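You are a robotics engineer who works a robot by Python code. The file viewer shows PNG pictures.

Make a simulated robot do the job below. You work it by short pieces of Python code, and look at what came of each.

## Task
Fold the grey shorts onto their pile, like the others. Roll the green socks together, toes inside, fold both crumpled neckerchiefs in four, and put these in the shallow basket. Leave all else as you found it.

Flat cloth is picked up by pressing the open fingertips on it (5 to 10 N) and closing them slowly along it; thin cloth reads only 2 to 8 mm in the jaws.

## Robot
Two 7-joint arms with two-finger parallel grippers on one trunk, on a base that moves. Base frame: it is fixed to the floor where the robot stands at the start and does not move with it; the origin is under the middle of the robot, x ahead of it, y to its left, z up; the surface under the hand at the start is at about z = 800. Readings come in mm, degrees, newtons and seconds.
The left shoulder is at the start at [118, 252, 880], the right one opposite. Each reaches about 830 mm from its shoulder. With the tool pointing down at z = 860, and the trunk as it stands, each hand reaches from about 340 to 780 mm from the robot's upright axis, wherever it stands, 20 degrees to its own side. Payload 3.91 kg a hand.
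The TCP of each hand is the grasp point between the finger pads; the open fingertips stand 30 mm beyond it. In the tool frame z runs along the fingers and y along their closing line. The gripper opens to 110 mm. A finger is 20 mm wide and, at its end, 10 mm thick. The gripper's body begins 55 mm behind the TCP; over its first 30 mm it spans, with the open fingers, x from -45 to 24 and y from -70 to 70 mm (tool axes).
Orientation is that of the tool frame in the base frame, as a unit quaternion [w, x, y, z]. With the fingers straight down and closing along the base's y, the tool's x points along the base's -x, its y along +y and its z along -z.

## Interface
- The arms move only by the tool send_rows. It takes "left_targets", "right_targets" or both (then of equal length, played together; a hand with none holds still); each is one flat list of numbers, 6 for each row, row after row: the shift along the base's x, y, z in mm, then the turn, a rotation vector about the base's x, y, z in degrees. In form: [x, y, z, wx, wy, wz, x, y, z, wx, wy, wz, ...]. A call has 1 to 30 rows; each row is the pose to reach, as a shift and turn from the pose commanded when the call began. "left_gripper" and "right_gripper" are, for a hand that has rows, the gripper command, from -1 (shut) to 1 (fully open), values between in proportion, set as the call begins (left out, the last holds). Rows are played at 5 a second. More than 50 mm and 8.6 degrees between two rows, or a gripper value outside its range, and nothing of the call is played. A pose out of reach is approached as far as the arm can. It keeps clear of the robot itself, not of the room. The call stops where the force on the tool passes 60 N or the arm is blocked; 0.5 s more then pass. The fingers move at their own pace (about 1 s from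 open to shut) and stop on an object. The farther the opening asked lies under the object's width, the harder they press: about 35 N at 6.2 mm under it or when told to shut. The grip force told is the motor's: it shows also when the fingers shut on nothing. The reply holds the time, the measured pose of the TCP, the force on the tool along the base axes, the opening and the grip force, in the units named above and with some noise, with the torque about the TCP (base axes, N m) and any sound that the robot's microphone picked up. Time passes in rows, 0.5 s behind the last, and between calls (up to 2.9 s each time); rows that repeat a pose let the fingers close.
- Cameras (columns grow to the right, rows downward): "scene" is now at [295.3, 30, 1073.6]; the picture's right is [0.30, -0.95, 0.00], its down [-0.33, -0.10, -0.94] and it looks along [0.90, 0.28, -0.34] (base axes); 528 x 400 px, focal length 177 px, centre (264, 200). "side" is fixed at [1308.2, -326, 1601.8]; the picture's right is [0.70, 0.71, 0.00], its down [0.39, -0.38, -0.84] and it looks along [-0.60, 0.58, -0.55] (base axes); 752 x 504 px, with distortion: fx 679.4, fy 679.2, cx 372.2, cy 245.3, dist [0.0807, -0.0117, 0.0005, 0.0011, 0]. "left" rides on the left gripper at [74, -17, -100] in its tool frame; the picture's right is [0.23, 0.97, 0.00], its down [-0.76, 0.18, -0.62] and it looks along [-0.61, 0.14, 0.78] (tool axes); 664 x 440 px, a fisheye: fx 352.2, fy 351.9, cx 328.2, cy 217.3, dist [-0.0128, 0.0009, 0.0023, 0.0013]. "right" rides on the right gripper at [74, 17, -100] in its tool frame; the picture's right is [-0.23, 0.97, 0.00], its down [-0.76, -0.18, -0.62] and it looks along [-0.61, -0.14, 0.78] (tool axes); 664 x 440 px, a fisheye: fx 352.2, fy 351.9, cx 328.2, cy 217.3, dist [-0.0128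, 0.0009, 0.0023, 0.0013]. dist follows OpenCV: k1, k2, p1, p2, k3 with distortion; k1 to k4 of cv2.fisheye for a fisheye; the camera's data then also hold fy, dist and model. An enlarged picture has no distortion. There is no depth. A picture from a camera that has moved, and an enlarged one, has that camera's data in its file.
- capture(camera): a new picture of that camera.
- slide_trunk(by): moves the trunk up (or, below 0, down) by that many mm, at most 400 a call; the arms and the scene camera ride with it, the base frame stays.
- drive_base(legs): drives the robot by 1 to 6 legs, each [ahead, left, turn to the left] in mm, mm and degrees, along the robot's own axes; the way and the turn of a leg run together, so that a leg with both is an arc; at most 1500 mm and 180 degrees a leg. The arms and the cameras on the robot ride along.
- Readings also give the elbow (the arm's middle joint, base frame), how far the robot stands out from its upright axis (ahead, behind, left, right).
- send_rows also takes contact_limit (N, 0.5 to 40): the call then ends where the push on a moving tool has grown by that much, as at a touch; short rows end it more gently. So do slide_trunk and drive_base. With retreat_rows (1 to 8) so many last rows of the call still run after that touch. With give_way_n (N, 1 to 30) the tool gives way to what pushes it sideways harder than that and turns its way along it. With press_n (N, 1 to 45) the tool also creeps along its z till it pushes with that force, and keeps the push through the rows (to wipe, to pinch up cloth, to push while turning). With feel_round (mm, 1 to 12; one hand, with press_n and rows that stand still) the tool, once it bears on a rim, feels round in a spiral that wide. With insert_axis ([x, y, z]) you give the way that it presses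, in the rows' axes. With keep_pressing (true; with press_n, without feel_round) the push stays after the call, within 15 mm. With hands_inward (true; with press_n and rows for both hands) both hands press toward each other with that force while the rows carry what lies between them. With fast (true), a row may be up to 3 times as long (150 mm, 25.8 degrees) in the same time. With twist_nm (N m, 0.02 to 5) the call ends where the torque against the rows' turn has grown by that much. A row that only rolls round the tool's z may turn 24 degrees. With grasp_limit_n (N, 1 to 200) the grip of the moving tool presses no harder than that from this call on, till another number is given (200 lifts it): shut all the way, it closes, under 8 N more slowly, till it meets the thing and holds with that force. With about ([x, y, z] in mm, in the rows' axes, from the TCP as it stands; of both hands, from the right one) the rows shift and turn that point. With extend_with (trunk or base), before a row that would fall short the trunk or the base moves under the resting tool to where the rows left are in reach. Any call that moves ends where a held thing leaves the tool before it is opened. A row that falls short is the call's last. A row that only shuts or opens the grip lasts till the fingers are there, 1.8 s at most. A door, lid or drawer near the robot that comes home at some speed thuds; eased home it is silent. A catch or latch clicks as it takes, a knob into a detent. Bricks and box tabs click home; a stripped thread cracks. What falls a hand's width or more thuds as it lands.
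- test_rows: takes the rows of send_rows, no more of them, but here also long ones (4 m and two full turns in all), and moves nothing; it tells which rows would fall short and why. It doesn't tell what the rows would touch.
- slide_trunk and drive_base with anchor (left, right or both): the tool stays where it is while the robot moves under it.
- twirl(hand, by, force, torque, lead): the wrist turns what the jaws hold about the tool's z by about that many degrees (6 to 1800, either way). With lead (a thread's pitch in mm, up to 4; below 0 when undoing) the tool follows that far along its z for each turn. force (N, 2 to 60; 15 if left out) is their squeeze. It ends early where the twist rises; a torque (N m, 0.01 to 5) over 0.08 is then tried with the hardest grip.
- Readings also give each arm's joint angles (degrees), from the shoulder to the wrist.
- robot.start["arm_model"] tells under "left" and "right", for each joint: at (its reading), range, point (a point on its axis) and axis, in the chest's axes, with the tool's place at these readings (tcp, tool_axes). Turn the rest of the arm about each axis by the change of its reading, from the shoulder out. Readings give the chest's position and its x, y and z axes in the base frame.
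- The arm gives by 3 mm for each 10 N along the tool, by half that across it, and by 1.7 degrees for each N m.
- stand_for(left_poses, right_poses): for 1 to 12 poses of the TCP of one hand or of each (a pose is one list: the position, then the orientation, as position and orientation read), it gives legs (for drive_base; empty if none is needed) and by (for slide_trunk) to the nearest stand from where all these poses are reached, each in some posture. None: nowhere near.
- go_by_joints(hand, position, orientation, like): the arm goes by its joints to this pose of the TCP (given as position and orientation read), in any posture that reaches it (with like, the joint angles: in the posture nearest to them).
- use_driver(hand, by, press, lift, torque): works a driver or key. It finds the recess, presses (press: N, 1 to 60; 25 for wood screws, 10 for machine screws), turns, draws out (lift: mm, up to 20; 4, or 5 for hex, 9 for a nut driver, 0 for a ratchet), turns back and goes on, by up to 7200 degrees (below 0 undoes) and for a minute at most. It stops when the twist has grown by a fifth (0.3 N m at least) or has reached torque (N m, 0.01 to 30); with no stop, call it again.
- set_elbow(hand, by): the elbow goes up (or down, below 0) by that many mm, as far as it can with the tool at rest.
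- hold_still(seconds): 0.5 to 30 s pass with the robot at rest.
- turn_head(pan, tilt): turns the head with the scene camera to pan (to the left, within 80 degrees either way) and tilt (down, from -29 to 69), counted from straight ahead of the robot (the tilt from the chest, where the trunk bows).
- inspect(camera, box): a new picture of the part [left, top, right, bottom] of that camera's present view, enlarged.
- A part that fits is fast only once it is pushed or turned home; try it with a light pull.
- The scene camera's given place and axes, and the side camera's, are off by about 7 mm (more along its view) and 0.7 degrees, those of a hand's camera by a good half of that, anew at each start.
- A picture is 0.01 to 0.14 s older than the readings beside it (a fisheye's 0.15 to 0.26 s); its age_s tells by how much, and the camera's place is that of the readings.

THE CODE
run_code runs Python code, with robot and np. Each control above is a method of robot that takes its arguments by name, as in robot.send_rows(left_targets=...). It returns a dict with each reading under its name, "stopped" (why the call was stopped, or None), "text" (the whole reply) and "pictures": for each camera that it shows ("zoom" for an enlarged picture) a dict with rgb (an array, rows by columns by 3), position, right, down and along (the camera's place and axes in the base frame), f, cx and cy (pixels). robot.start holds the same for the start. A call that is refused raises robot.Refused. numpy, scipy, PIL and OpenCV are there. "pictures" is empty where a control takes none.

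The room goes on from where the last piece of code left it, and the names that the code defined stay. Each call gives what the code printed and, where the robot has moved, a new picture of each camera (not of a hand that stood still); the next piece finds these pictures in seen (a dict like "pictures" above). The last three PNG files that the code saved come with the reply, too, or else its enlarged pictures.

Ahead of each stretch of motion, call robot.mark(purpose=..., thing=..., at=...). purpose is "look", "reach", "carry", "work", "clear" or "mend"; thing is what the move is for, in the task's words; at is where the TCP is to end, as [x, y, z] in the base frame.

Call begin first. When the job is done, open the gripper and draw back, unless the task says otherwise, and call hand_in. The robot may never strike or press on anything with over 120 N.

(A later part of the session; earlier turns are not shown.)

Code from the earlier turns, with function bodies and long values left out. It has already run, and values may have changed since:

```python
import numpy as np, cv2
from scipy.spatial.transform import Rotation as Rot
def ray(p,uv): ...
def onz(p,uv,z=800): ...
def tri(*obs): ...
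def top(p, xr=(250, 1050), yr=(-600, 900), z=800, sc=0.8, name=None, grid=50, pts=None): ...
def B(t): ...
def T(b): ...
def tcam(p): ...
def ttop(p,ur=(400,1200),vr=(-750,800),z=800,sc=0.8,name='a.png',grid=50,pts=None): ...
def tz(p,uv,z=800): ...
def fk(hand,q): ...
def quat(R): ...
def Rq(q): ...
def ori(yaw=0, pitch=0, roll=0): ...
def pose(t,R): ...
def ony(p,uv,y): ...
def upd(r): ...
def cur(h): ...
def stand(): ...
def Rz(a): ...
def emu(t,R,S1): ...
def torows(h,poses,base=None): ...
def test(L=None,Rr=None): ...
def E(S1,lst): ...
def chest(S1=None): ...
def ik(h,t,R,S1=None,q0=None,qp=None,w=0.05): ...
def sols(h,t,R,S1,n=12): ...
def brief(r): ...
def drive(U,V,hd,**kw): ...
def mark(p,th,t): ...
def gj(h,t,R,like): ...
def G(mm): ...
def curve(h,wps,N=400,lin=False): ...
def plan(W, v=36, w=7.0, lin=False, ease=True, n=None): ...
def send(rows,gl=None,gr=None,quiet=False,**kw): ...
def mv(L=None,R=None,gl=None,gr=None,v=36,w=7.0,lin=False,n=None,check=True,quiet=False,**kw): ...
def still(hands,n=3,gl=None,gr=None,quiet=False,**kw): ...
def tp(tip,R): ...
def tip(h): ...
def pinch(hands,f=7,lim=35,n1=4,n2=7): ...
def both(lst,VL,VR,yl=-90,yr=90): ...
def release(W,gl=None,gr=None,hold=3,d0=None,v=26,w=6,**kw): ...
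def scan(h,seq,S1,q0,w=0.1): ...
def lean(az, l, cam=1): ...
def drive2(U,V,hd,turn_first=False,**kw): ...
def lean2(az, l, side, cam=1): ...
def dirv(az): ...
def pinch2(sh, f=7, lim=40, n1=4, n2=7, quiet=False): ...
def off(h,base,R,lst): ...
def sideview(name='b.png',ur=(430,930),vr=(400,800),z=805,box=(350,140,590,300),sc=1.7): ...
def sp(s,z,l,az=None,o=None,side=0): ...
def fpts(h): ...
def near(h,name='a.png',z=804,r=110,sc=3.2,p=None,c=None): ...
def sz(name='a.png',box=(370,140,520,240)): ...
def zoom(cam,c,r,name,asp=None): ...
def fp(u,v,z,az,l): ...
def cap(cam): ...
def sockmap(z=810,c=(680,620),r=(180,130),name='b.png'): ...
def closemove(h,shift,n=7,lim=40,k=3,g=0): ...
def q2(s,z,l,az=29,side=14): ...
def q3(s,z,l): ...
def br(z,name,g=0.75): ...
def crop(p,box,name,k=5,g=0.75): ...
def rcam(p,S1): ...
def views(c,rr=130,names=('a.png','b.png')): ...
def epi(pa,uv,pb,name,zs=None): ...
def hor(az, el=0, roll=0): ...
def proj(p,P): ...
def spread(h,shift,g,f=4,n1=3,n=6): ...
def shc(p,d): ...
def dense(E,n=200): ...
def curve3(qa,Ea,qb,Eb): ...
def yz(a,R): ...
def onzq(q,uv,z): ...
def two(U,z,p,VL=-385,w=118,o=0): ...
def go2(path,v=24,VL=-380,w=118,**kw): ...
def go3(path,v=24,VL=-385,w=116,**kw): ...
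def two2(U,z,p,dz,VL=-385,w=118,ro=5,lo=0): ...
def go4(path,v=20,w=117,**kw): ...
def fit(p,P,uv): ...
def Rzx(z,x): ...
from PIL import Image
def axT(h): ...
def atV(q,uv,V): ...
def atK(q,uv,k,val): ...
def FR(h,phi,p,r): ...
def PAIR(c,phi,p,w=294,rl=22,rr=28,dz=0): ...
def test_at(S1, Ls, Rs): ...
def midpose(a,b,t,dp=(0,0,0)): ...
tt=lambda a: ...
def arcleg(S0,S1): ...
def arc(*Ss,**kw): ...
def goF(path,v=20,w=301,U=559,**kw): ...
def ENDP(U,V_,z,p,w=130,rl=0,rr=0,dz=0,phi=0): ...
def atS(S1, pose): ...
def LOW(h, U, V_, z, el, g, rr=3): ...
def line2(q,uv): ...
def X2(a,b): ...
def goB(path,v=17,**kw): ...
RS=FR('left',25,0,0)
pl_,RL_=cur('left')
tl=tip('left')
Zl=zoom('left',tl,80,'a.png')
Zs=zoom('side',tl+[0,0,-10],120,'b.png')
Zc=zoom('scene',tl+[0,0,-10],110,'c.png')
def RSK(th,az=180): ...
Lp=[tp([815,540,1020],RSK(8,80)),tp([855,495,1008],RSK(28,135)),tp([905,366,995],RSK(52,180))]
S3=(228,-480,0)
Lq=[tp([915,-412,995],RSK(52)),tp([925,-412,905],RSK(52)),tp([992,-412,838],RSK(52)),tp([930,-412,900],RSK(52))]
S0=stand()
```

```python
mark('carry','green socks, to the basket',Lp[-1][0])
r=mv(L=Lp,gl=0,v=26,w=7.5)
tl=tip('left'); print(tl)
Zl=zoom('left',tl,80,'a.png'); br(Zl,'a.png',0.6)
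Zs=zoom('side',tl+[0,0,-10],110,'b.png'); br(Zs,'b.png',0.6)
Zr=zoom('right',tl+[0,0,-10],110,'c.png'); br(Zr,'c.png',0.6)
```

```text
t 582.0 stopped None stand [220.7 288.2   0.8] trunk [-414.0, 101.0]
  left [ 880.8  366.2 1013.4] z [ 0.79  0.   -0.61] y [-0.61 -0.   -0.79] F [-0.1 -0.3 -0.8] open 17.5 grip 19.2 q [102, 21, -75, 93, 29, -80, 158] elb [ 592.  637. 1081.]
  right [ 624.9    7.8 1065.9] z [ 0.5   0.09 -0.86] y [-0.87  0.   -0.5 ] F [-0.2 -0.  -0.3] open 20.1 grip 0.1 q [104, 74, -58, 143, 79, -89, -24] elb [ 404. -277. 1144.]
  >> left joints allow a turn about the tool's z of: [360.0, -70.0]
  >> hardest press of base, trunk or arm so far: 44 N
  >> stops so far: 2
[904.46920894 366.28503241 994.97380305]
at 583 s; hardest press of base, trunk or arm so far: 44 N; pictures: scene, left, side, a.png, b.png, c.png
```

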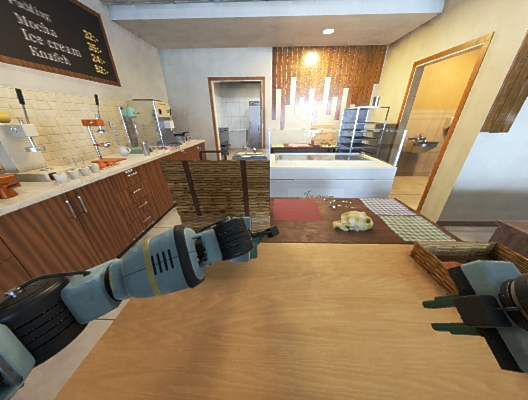

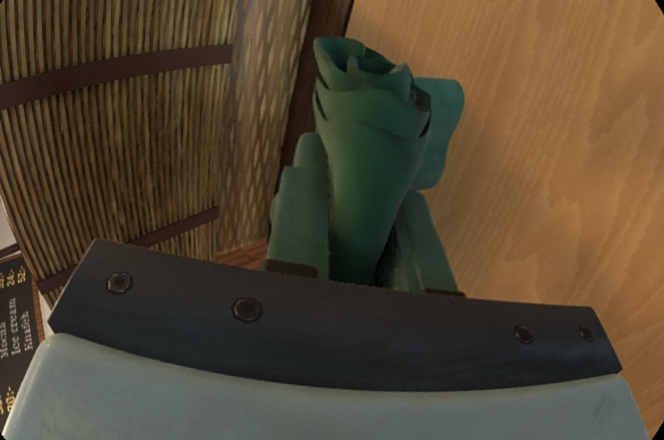

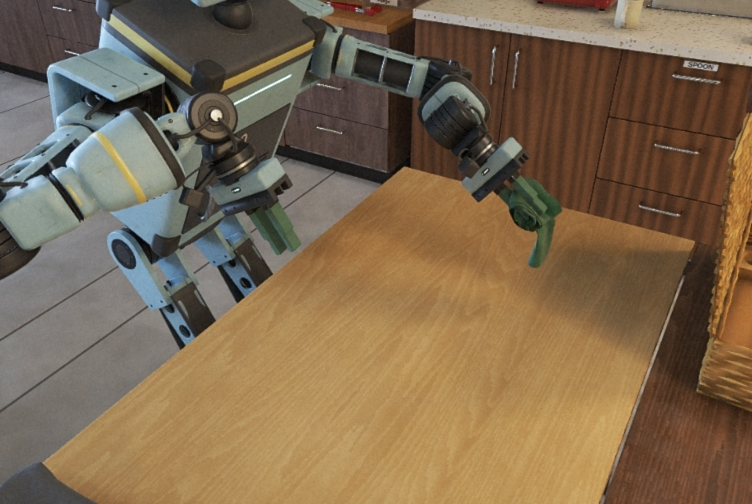

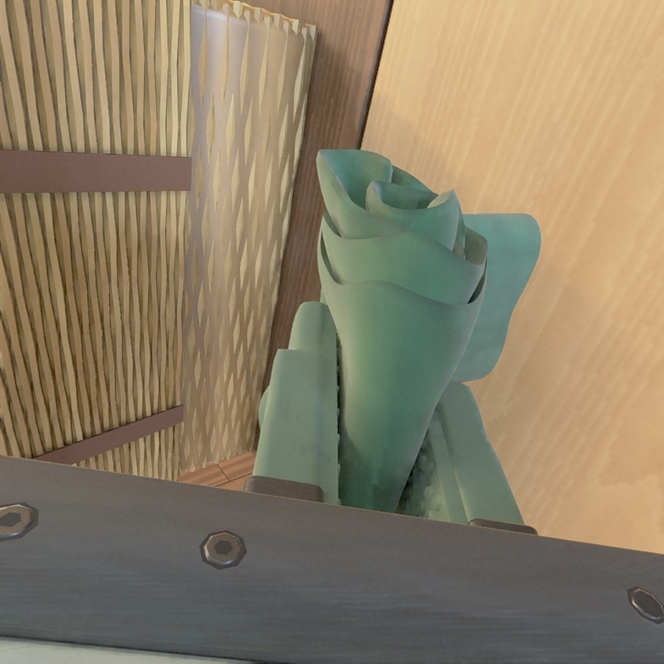

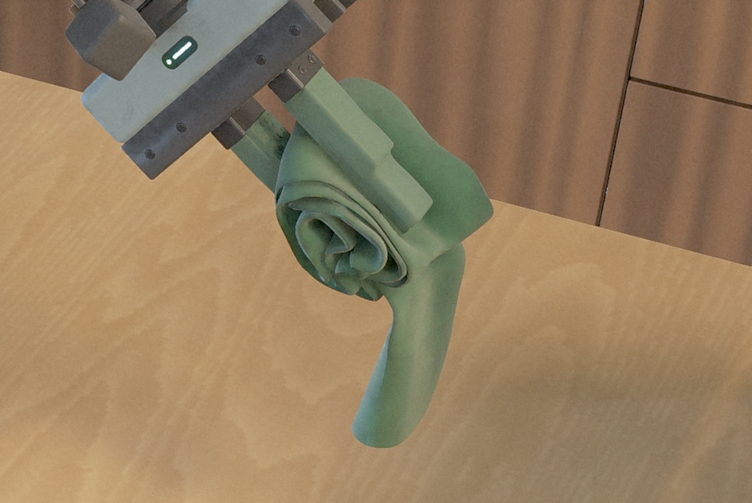

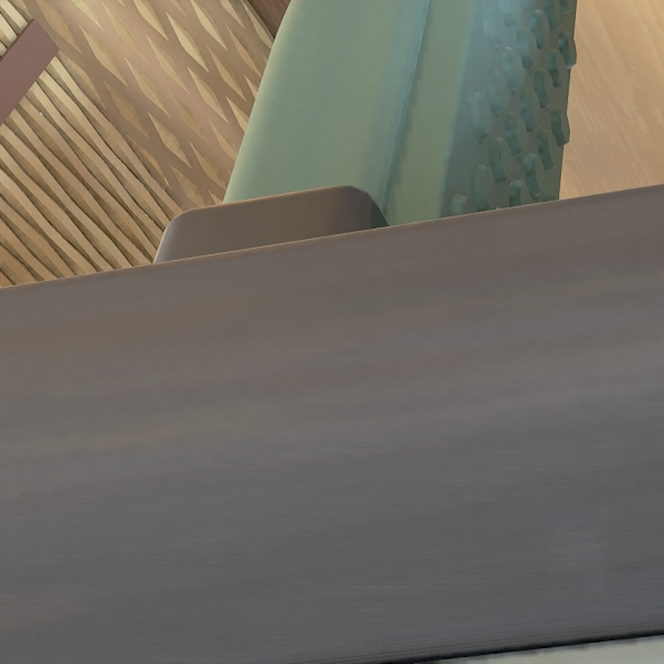

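```python
qs=shc(Zs,[-5.2,-0.7,1.9]); ql=tcam(Zl)
print(proj(qs,tl))
a_=tri((qs,(372,446)),(ql,(534,220))); print(a_,a_[0]-tl)
print([np.round(atK(ql,(488,377),2,z_)-tl) for z_ in (905,915,925)])
print('narrow end',[np.round(atK(qs,uv,1,tl[1]-55)-tl) for uv in [(345,295),(280,200),(408,275)]])
print('wide end',[np.round(atK(qs,uv,1,tl[1]+50)-tl) for uv in [(492,210),(360,80)]])
mark('carry','green socks, to the basket',[890,-412,1013])
r=arc((228,-480,0))
tl=tip('left'); print(tl)
Zr=zoom('right',[940,-430,880],150,'c.png'); br(Zr,'c.png',0.7)
```

```text
[[395.12622407 238.74353365]]
(array([912.2, 331.1, 909. ]), [6.4, 6.4]) [  7.73079106 -35.18503241 -85.97380305]
[array([ -9.,  26., -90.]), array([-14.,  21., -80.]), array([-18.,  15., -70.])]
narrow end [array([ -2., -55.,   1.]), array([-34., -55.,  36.]), array([ 22., -55.,  18.])]
wide end [array([26., 50., -3.]), array([-39.,  50.,  42.])]
[[2.0, -768.0, -1.0]]
t 590.2 stopped None stand [ 235.9 -481.8    0.7] trunk [-413.0, 101.0]
  left [ 891.6 -402.9 1013.5] z [ 0.79  0.   -0.62] y [-0.62  0.   -0.79] F [-0.3 -0.2 -1. ] open 17.5 grip 18.9 q [102, 21, -75, 93, 29, -80, 158] elb [ 604. -131. 1081.]
  right [ 634.2 -760.9 1066.1] z [ 0.5   0.09 -0.86] y [-0.87  0.   -0.5 ] F [-0.5 -0.2 -0.5] open 20.1 grip 0.1 q [104, 75, -58, 143, 79, -89, -24] elb [  414. -1044.  1144.]
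  >> hardest press of base, trunk or arm so far: 44 N
  >> stops so far: 2
[ 915.23528097 -402.84619017  995.01807316]
at 590 s; hardest press of base, trunk or arm so far: 44 N; pictures: scene, right, left, side, c.png
```

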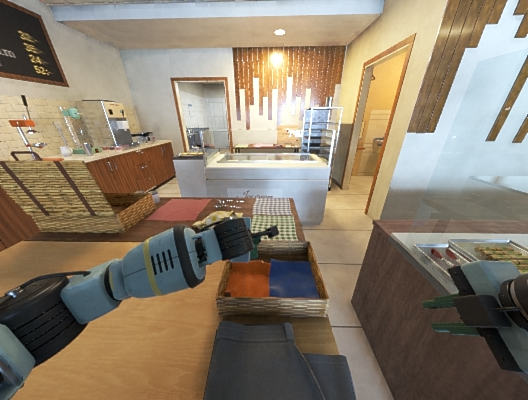

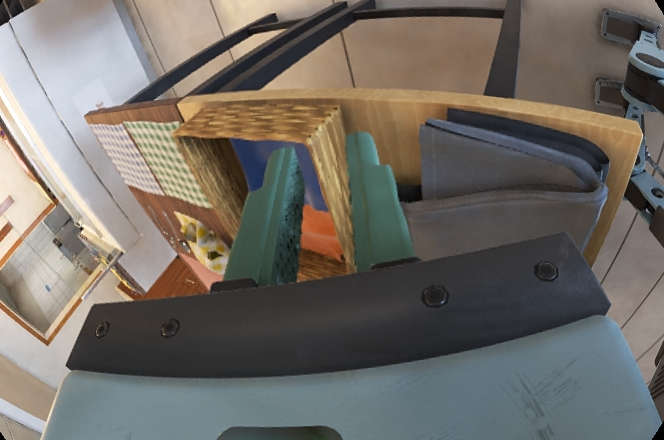

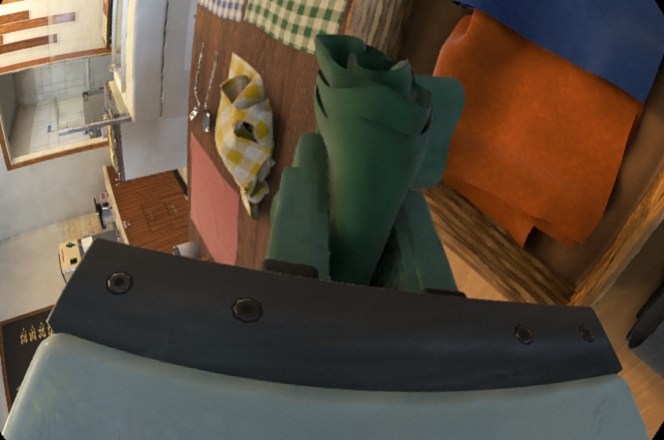

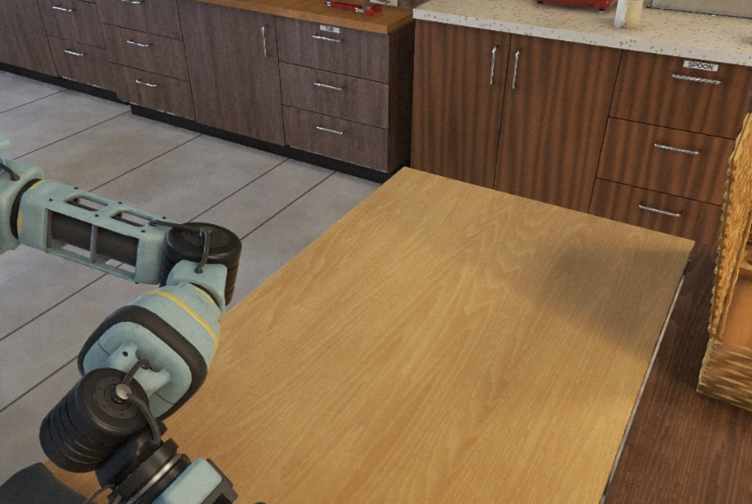

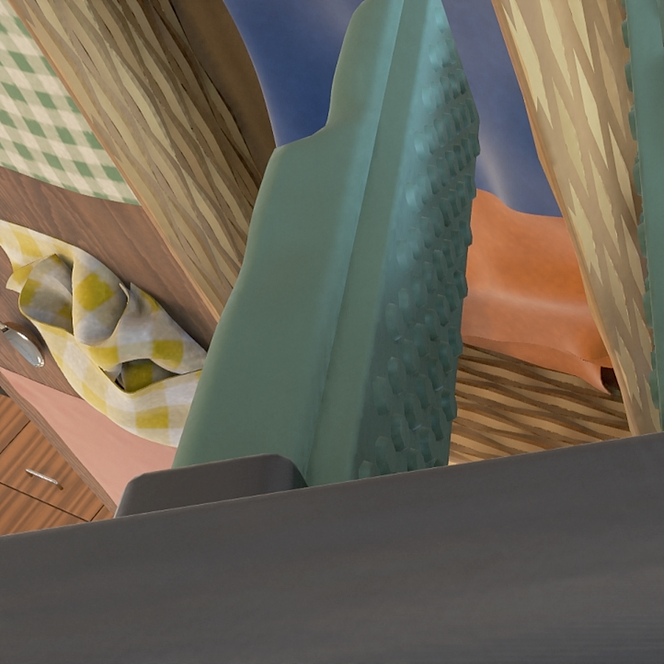

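```python
R52=RSK(52)
Lq=[tp([u,-410,z],R52) for u,z in [(916,945),(924,910),(948,892),(974,868),(990,845)]]
mark('carry','green socks, into the basket',Lq[-1][0])
r=mv(L=Lq,gl=0,v=14)
tl=tip('left'); print(tl)
Zl=zoom('left',tl+[-20,0,-10],80,'a.png'); br(Zl,'a.png',0.6)
Zc=zoom('scene',[940,-450,840],130,'b.png'); br(Zc,'b.png',0.7)
```

```text
t 593.5 stopped None stand [ 235.9 -481.7    0.7] trunk [-413.0, 101.0]
  left [ 966.3 -410.   863.7] z [ 0.79  0.   -0.62] y [-0.62 -0.   -0.79] F [-0.3 -0.2 -0.9] open 17.5 grip 19.1 q [87, 9, -69, 61, 14, -57, 151] elb [ 589. -202. 1000.]
  right [ 634.4 -760.  1066.1] z [ 0.5   0.09 -0.86] y [-0.87  0.   -0.5 ] F [-0.4  0.  -0.4] open 20.1 grip 0.1 q [104, 74, -58, 143, 79, -89, -24] elb [  414. -1045.  1143.]
  >> left joints allow a turn about the tool's z of: [360.0, -60.0]
  >> hardest press of base, trunk or arm so far: 44 N
  >> stops so far: 2
[ 989.94591931 -409.88787562  845.21422524]
at 594 s; hardest press of base, trunk or arm so far: 44 N; pictures: scene, left, side, a.png, b.png
```

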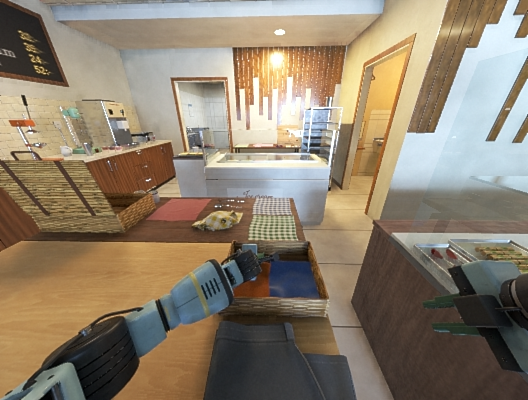

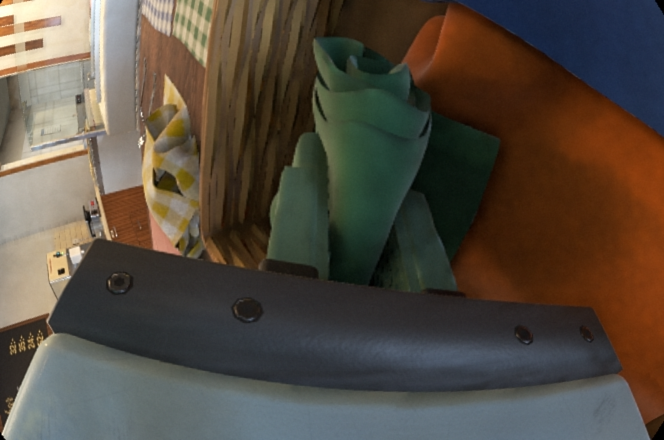

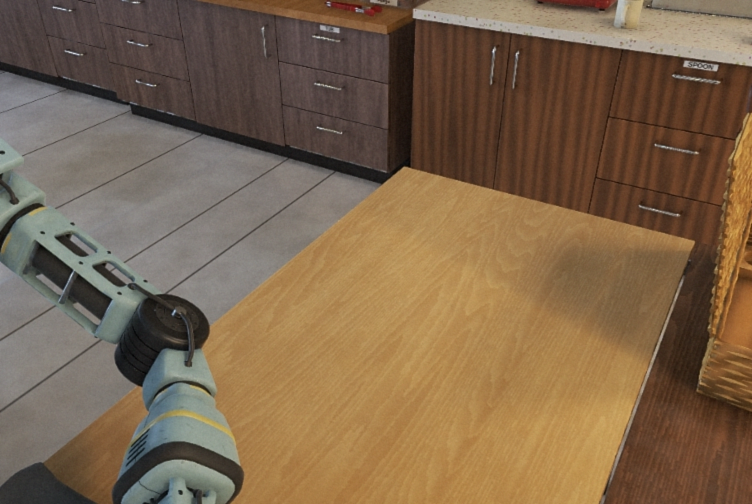

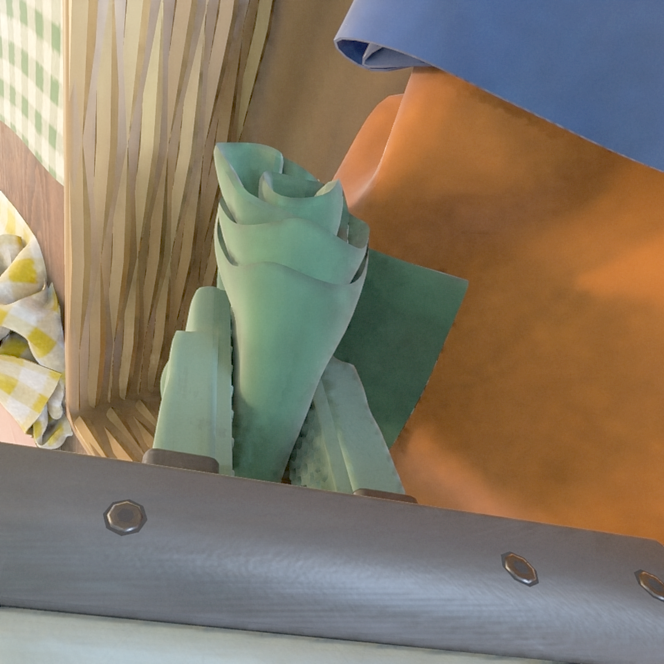

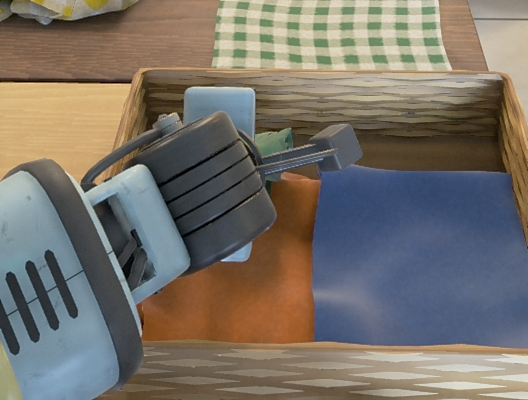

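```python
ql=tcam(Zl); print([np.round(atK(ql,(468,281),2,z_)) for z_ in (816,822,828)],[np.round(atK(ql,(395,445),2,z_)) for z_ in (816,822,828)])
mark('carry','green socks, into the basket',tp([980,-410,840],R52)[0])
r=mv(L=[tp([980,-410,840],R52)],gl=0,v=8,quiet=True); print(r['left_wrist_force'] if 'left_wrist_force' in r else '')
mark('clear','green socks',[860,-380,1000])
W=[tp([977,-410,848],R52),tp([966,-410,857],R52),tp([946,-410,868],RSK(50)),tp([920,-410,895],RSK(45)),tp([885,-400,960],RSK(36))]
rows=plan({'left':W},v=11,ease=False)
r=send(rows,gl=50,grasp_limit_n=200)
Zl=zoom('left',[965,-410,840],100,'a.png'); br(Zl,'a.png',0.6)
Zc=zoom('scene',[940,-450,840],130,'b.png'); br(Zc,'b.png',0.7)
```

```text
[array([ 939., -451.,  816.]), array([ 937., -452.,  822.]), array([ 935., -454.,  828.])] [array([ 932., -396.,  816.]), array([ 930., -400.,  822.]), array([ 928., -405.,  828.])]
[0.2, -0.4, -0.8]
t 598.2 stopped None stand [ 235.9 -481.7    0.7] trunk [-413.0, 101.0]
  left [ 867.2 -399.   983.6] z [ 0.59 -0.   -0.81] y [-0.81  0.01 -0.59] F [-0.2  0.1 -0.5] open 49.5 grip 0.0 q [94, 18, -62, 90, 36, -91, 147] elb [ 598. -150. 1044.]
  right [ 634.3 -760.1 1066.1] z [ 0.5   0.09 -0.86] y [-0.87  0.   -0.5 ] F [-0.6  0.1 -0.4] open 20.1 grip 0.2 q [104, 75, -58, 143, 79, -89, -24] elb [  413. -1044.  1144.]
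  >> left joints allow a turn about the tool's z of: [350.0, -70.0]
  >> hardest press of base, trunk or arm so far: 44 N
  >> stops so far: 2
at 598 s; hardest press of base, trunk or arm so far: 44 N; pictures: scene, left, side, a.png, b.png
```

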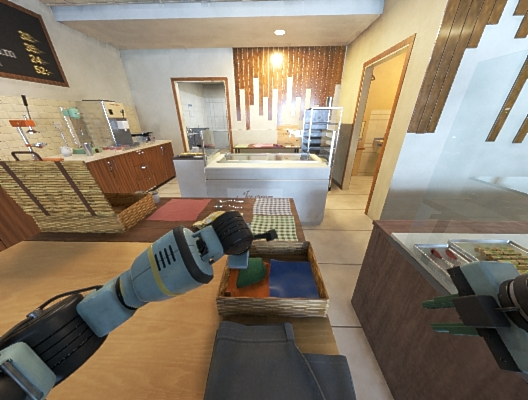

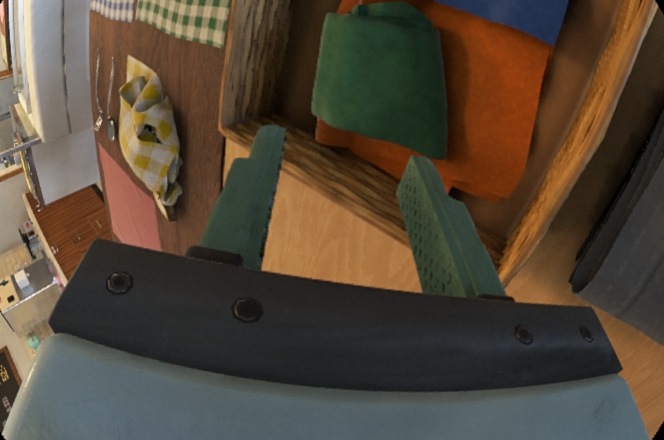

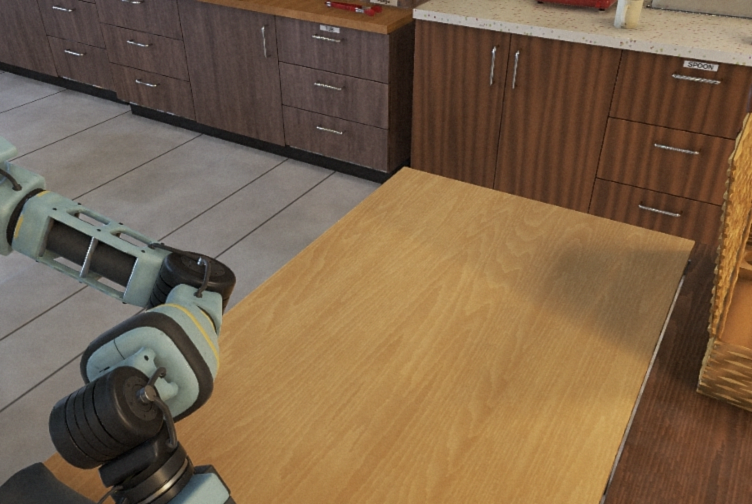

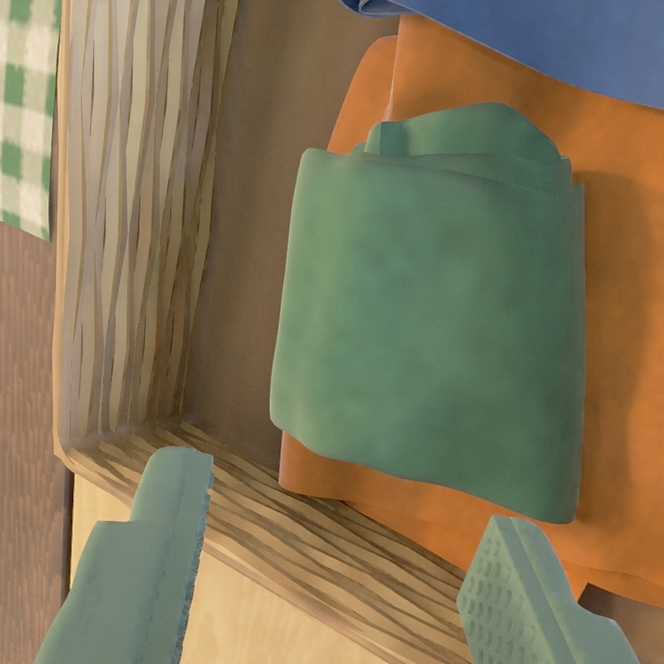

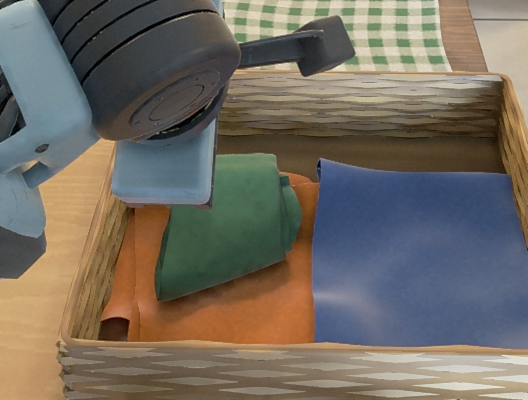

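```python
Lr=tp([700,-215,1060],RSK(32))
mark('clear','green socks',Lr[0])
r=mv(L=[Lr],gl=60,v=26)
Zc=zoom('scene',[930,-490,830],150,'a.png')
Image.fromarray(Zc['rgb']).resize((Zc['rgb'].shape[1]*2,Zc['rgb'].shape[0]*2),Image.LANCZOS).save('a.png')
ttop(Zc,ur=(780,1080),vr=(-680,-300),z=825,sc=2.5,name='b.png',grid=20)
Zp=zoom('scene',[620,-490,830],230,'c.png')
Image.fromarray(Zp['rgb']).resize((Zp['rgb'].shape[1]*2,Zp['rgb'].shape[0]*2),Image.LANCZOS).save('c.png')
```

```text
t 601.3 stopped None stand [ 235.9 -481.7    0.7] trunk [-413.0, 101.0]
  left [ 684.4 -214.9 1085.8] z [ 0.53 -0.01 -0.85] y [-0.85 -0.   -0.53] F [-0.2 -0.  -0.6] open 59.7 grip 0.1 q [96, 57, -46, 134, 69, -105, 153] elb [ 485.   40. 1103.]
  right [ 634.4 -760.1 1065.9] z [ 0.5   0.09 -0.86] y [-0.87  0.   -0.5 ] F [-0.4  0.1 -0.4] open 20.1 grip 0.0 q [104, 75, -58, 143, 79, -89, -24] elb [  413. -1044.  1144.]
  >> left joints allow a turn about the tool's z of: [330.0, -20.0]
  >> hardest press of base, trunk or arm so far: 44 N
  >> stops so far: 2
at 601 s; hardest press of base, trunk or arm so far: 44 N; pictures: scene, left, side, a.png, b.png, c.png
```

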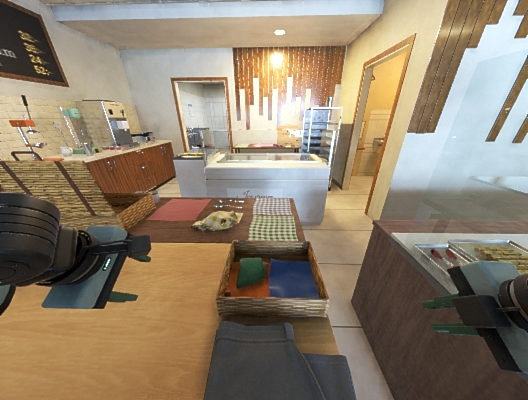

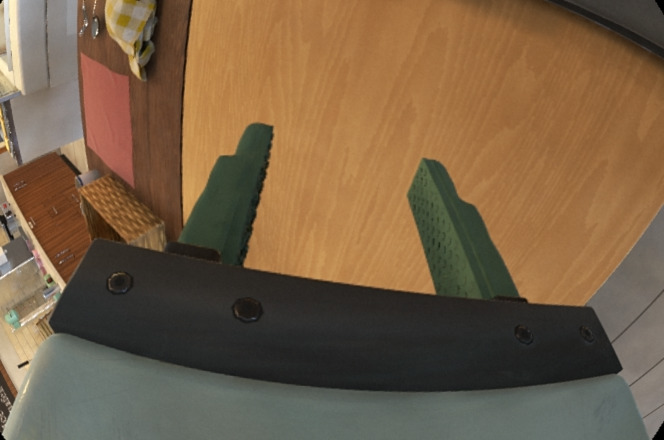

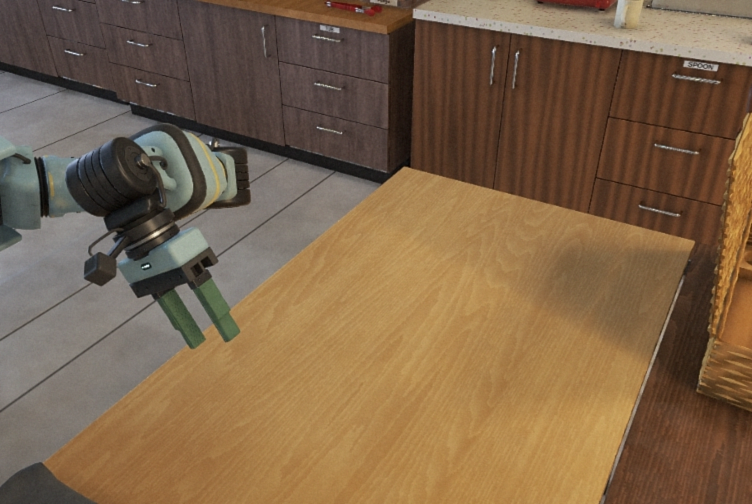

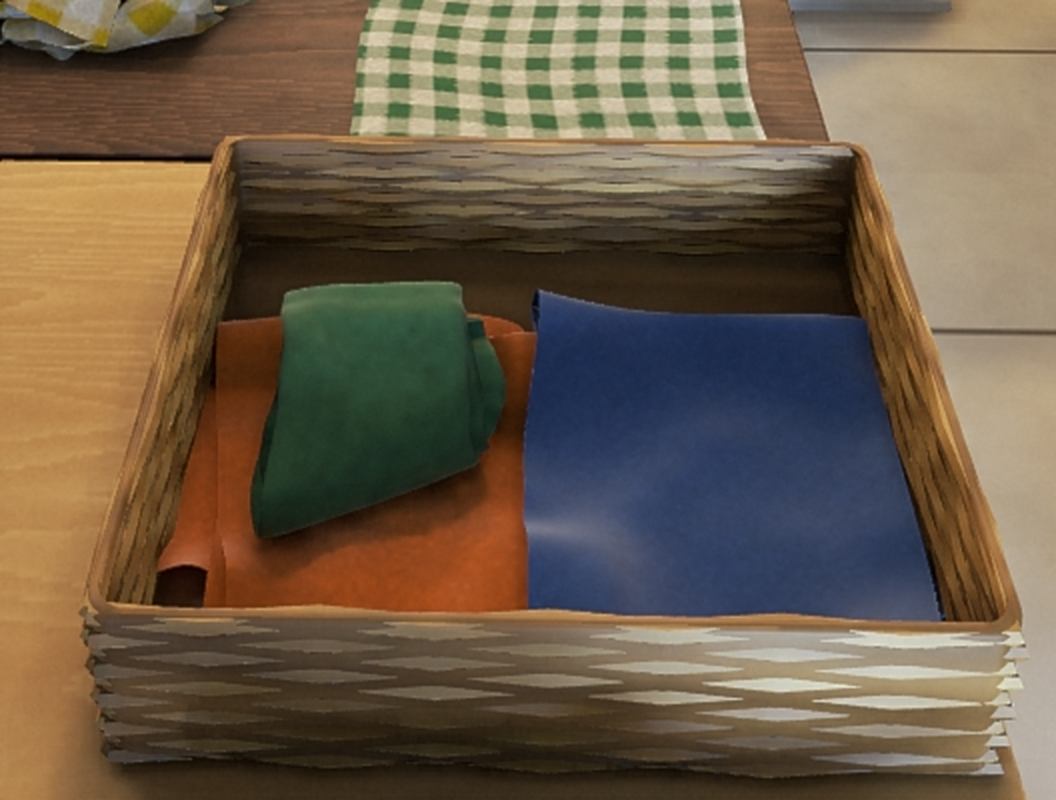

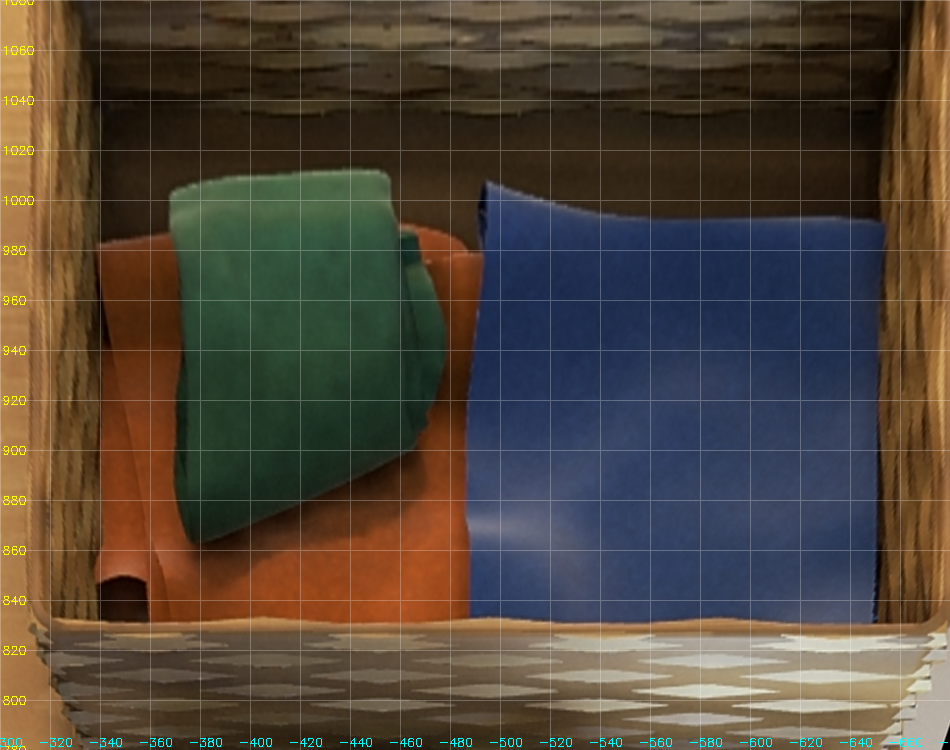

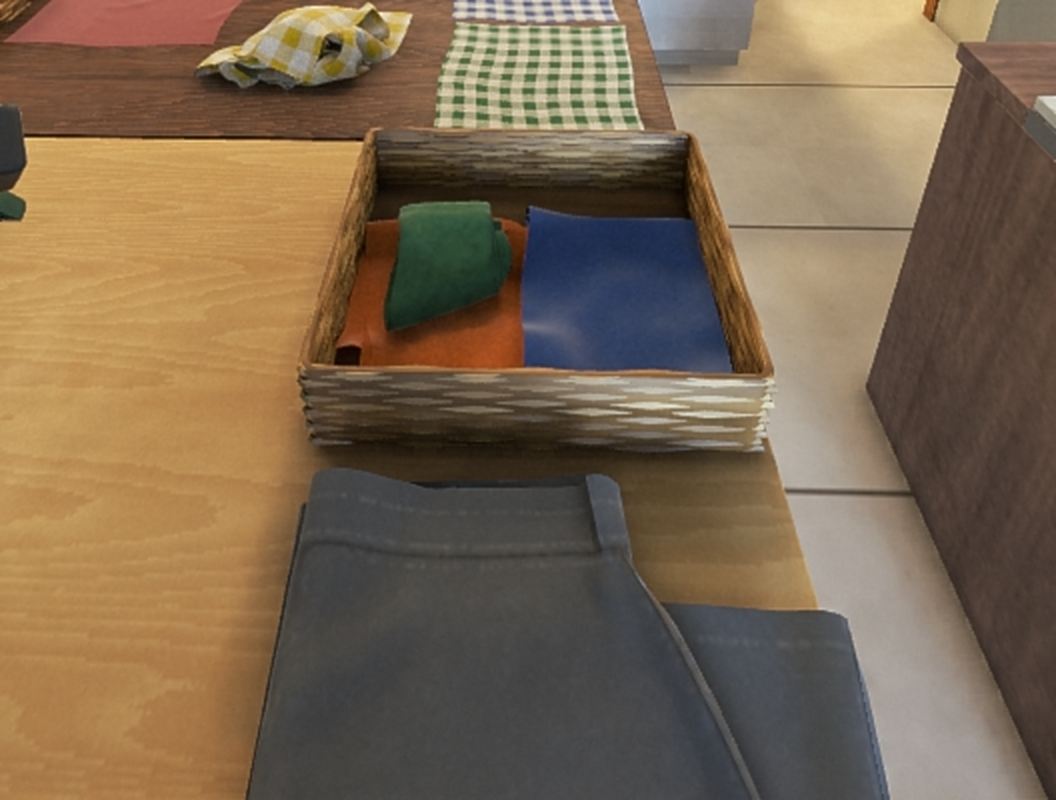

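```python
ql=tcam(Zl); qc=shc(Zc,[4,8,3])
for nm,a,b in [('rear right',(305,150),(460,285)),('rear left',(272,425),(285,295)),('front left',(575,520),(265,538)),('front right',(584,183),(480,463)),('core tip',(500,103),(504,400)),('core rear',(378,123),(482,322))]:
    print(nm,tri((ql,a),(qc,np.array(b)/2)))
Ea=[(305,152),(360,157),(420,166),(480,178),(540,188),(583,190)]
Eb=np.array([(462,288),(466,320),(466,360),(466,400),(472,440),(480,463)])/2
print(curve3(ql,Ea,qc,Eb))
Ea=[(272,425),(310,445),(370,466),(430,484),(490,500),(540,518),(575,520)]
Eb=np.array([(285,295),(282,340),(280,390),(270,440),(262,490),(265,538)])/2
print(curve3(ql,Ea,qc,Eb))
Zr=zoom('right',[940,-420,840],110,'c.png'); br(Zr,'c.png',0.6)
Image.fromarray(robot.start['pictures']['side']['rgb']).save('a.png')
```

```text
rear right (array([ 958. , -451. ,  879.1]), [1.3, 1.3])
rear left (array([ 961.5, -370.6,  866. ]), [2.7, 2.7])
front left (array([ 861.1, -374.5,  833.1]), [1.8, 1.8])
front right (array([ 896.8, -460.8,  837.7]), [0.8, 0.8])
core tip (array([ 922.8, -471.5,  846.8]), [1.4, 1.4])
core rear (array([ 941.1, -461.2,  873.9]), [1.1, 1.1])
[[ 965.  -450.7  868.4    0. ]
 [ 955.7 -452.5  854.7    0. ]
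 [ 953.  -452.4  823.2    0. ]
 [ 932.1 -454.4  823.8    0. ]
 [ 909.6 -457.3  833.3    0. ]
 [ 896.  -460.1  838.8    0. ]]
[[ 967.8 -366.9  853.     0.2]
 [ 947.8 -369.1  857.8    0.1]
 [ 924.4 -371.6  856.3    0. ]
 [ 907.3 -369.6  843.3    0.1]
 [ 890.8 -366.7  826.3    0.1]
 [ 871.4 -370.9  831.     0. ]
 [ 860.6 -376.   832.4    3.6]]
at 601 s; hardest press of base, trunk or arm so far: 44 N; pictures: c.png, a.png
```

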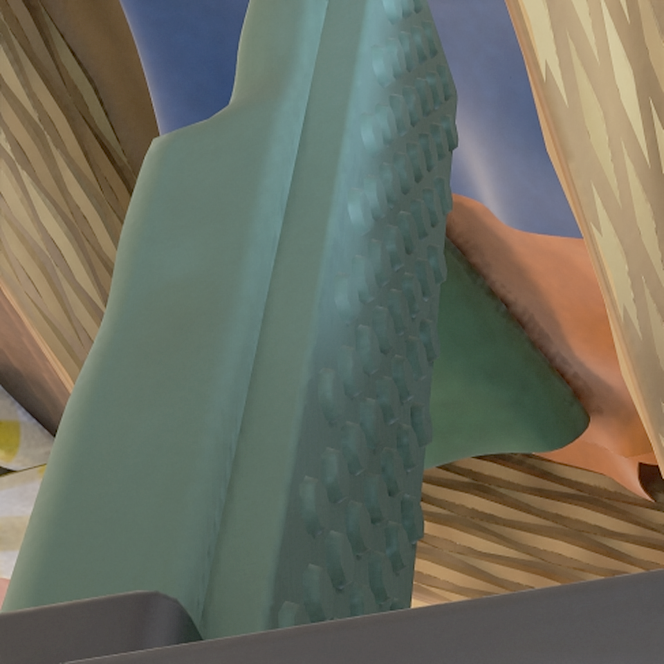

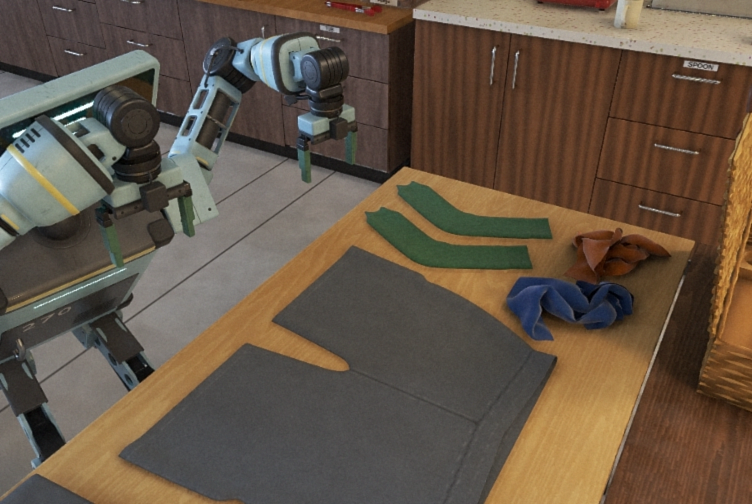

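```python
mark('clear','hands open',cur('right')[0])
r=still(['left','right'],n=2,gl=110,gr=110)
Zr=zoom('right',[920,-430,845],100,'c.png'); br(Zr,'c.png',0.6)
Zp=zoom('right',[620,-500,830],200,'b.png'); br(Zp,'b.png',0.7)
Zc=zoom('scene',[930,-490,830],150,'a.png')
```

```text
t 602.6 stopped None stand [ 235.9 -481.7    0.7] trunk [-413.0, 101.0]
  left [ 684.1 -215.  1085.9] z [ 0.53 -0.01 -0.85] y [-0.85 -0.   -0.53] F [-0.2 -0.  -0.5] open 109.6 grip 0.1 q [96, 57, -46, 134, 69, -105, 153] elb [ 485.   40. 1103.]
  right [ 634.4 -760.  1065.9] z [ 0.5   0.09 -0.86] y [-0.87  0.   -0.5 ] F [-0.3 -0.  -0.5] open 109.9 grip 0.1 q [104, 75, -58, 143, 79, -89, -24] elb [  413. -1044.  1144.]
  >> left joints allow a turn about the tool's z of: [330.0, -20.0]
  >> right joints allow a turn about the tool's z of: [190.0, -140.0]
  >> hardest press of base, trunk or arm so far: 44 N
  >> stops so far: 2
at 603 s; hardest press of base, trunk or arm so far: 44 N; pictures: scene, right, left, side, c.png, b.png, a.png
```

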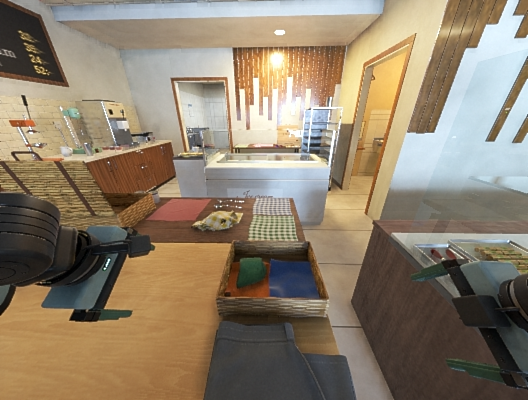

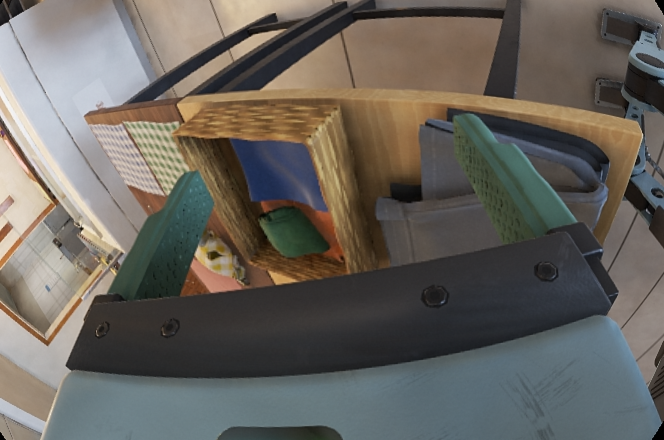

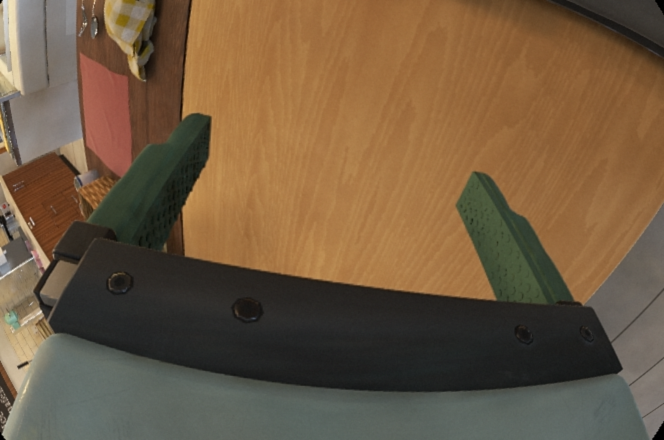

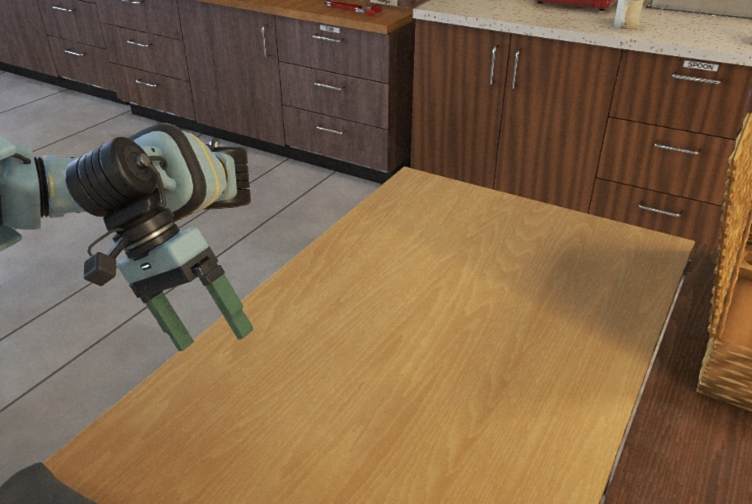

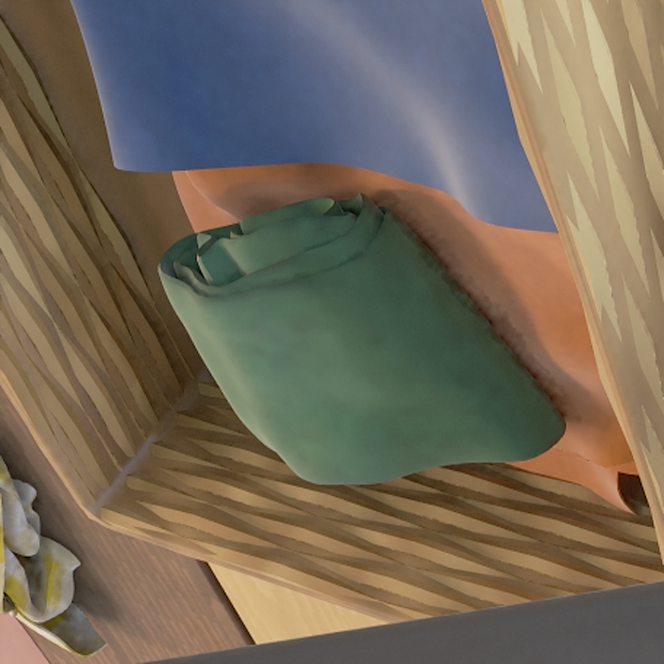

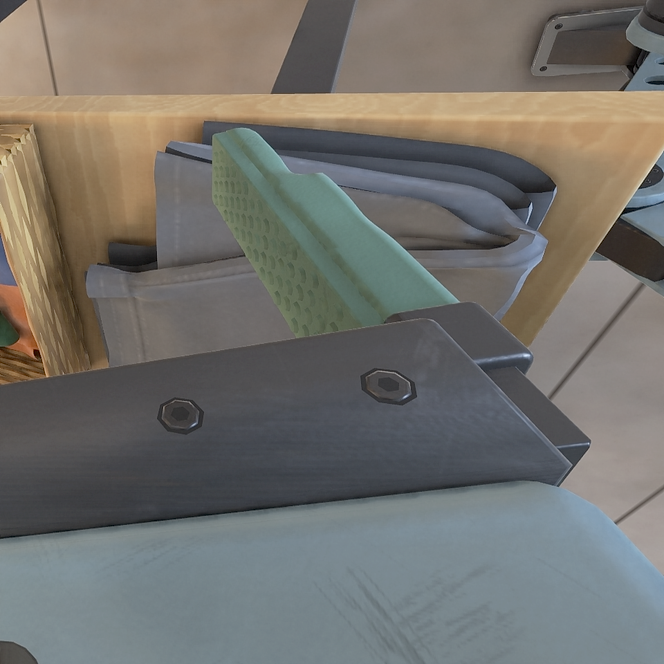

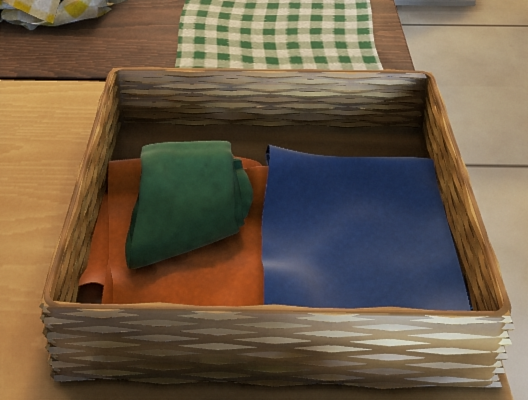

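Request:
hand_in()

```text
Handed in.
```

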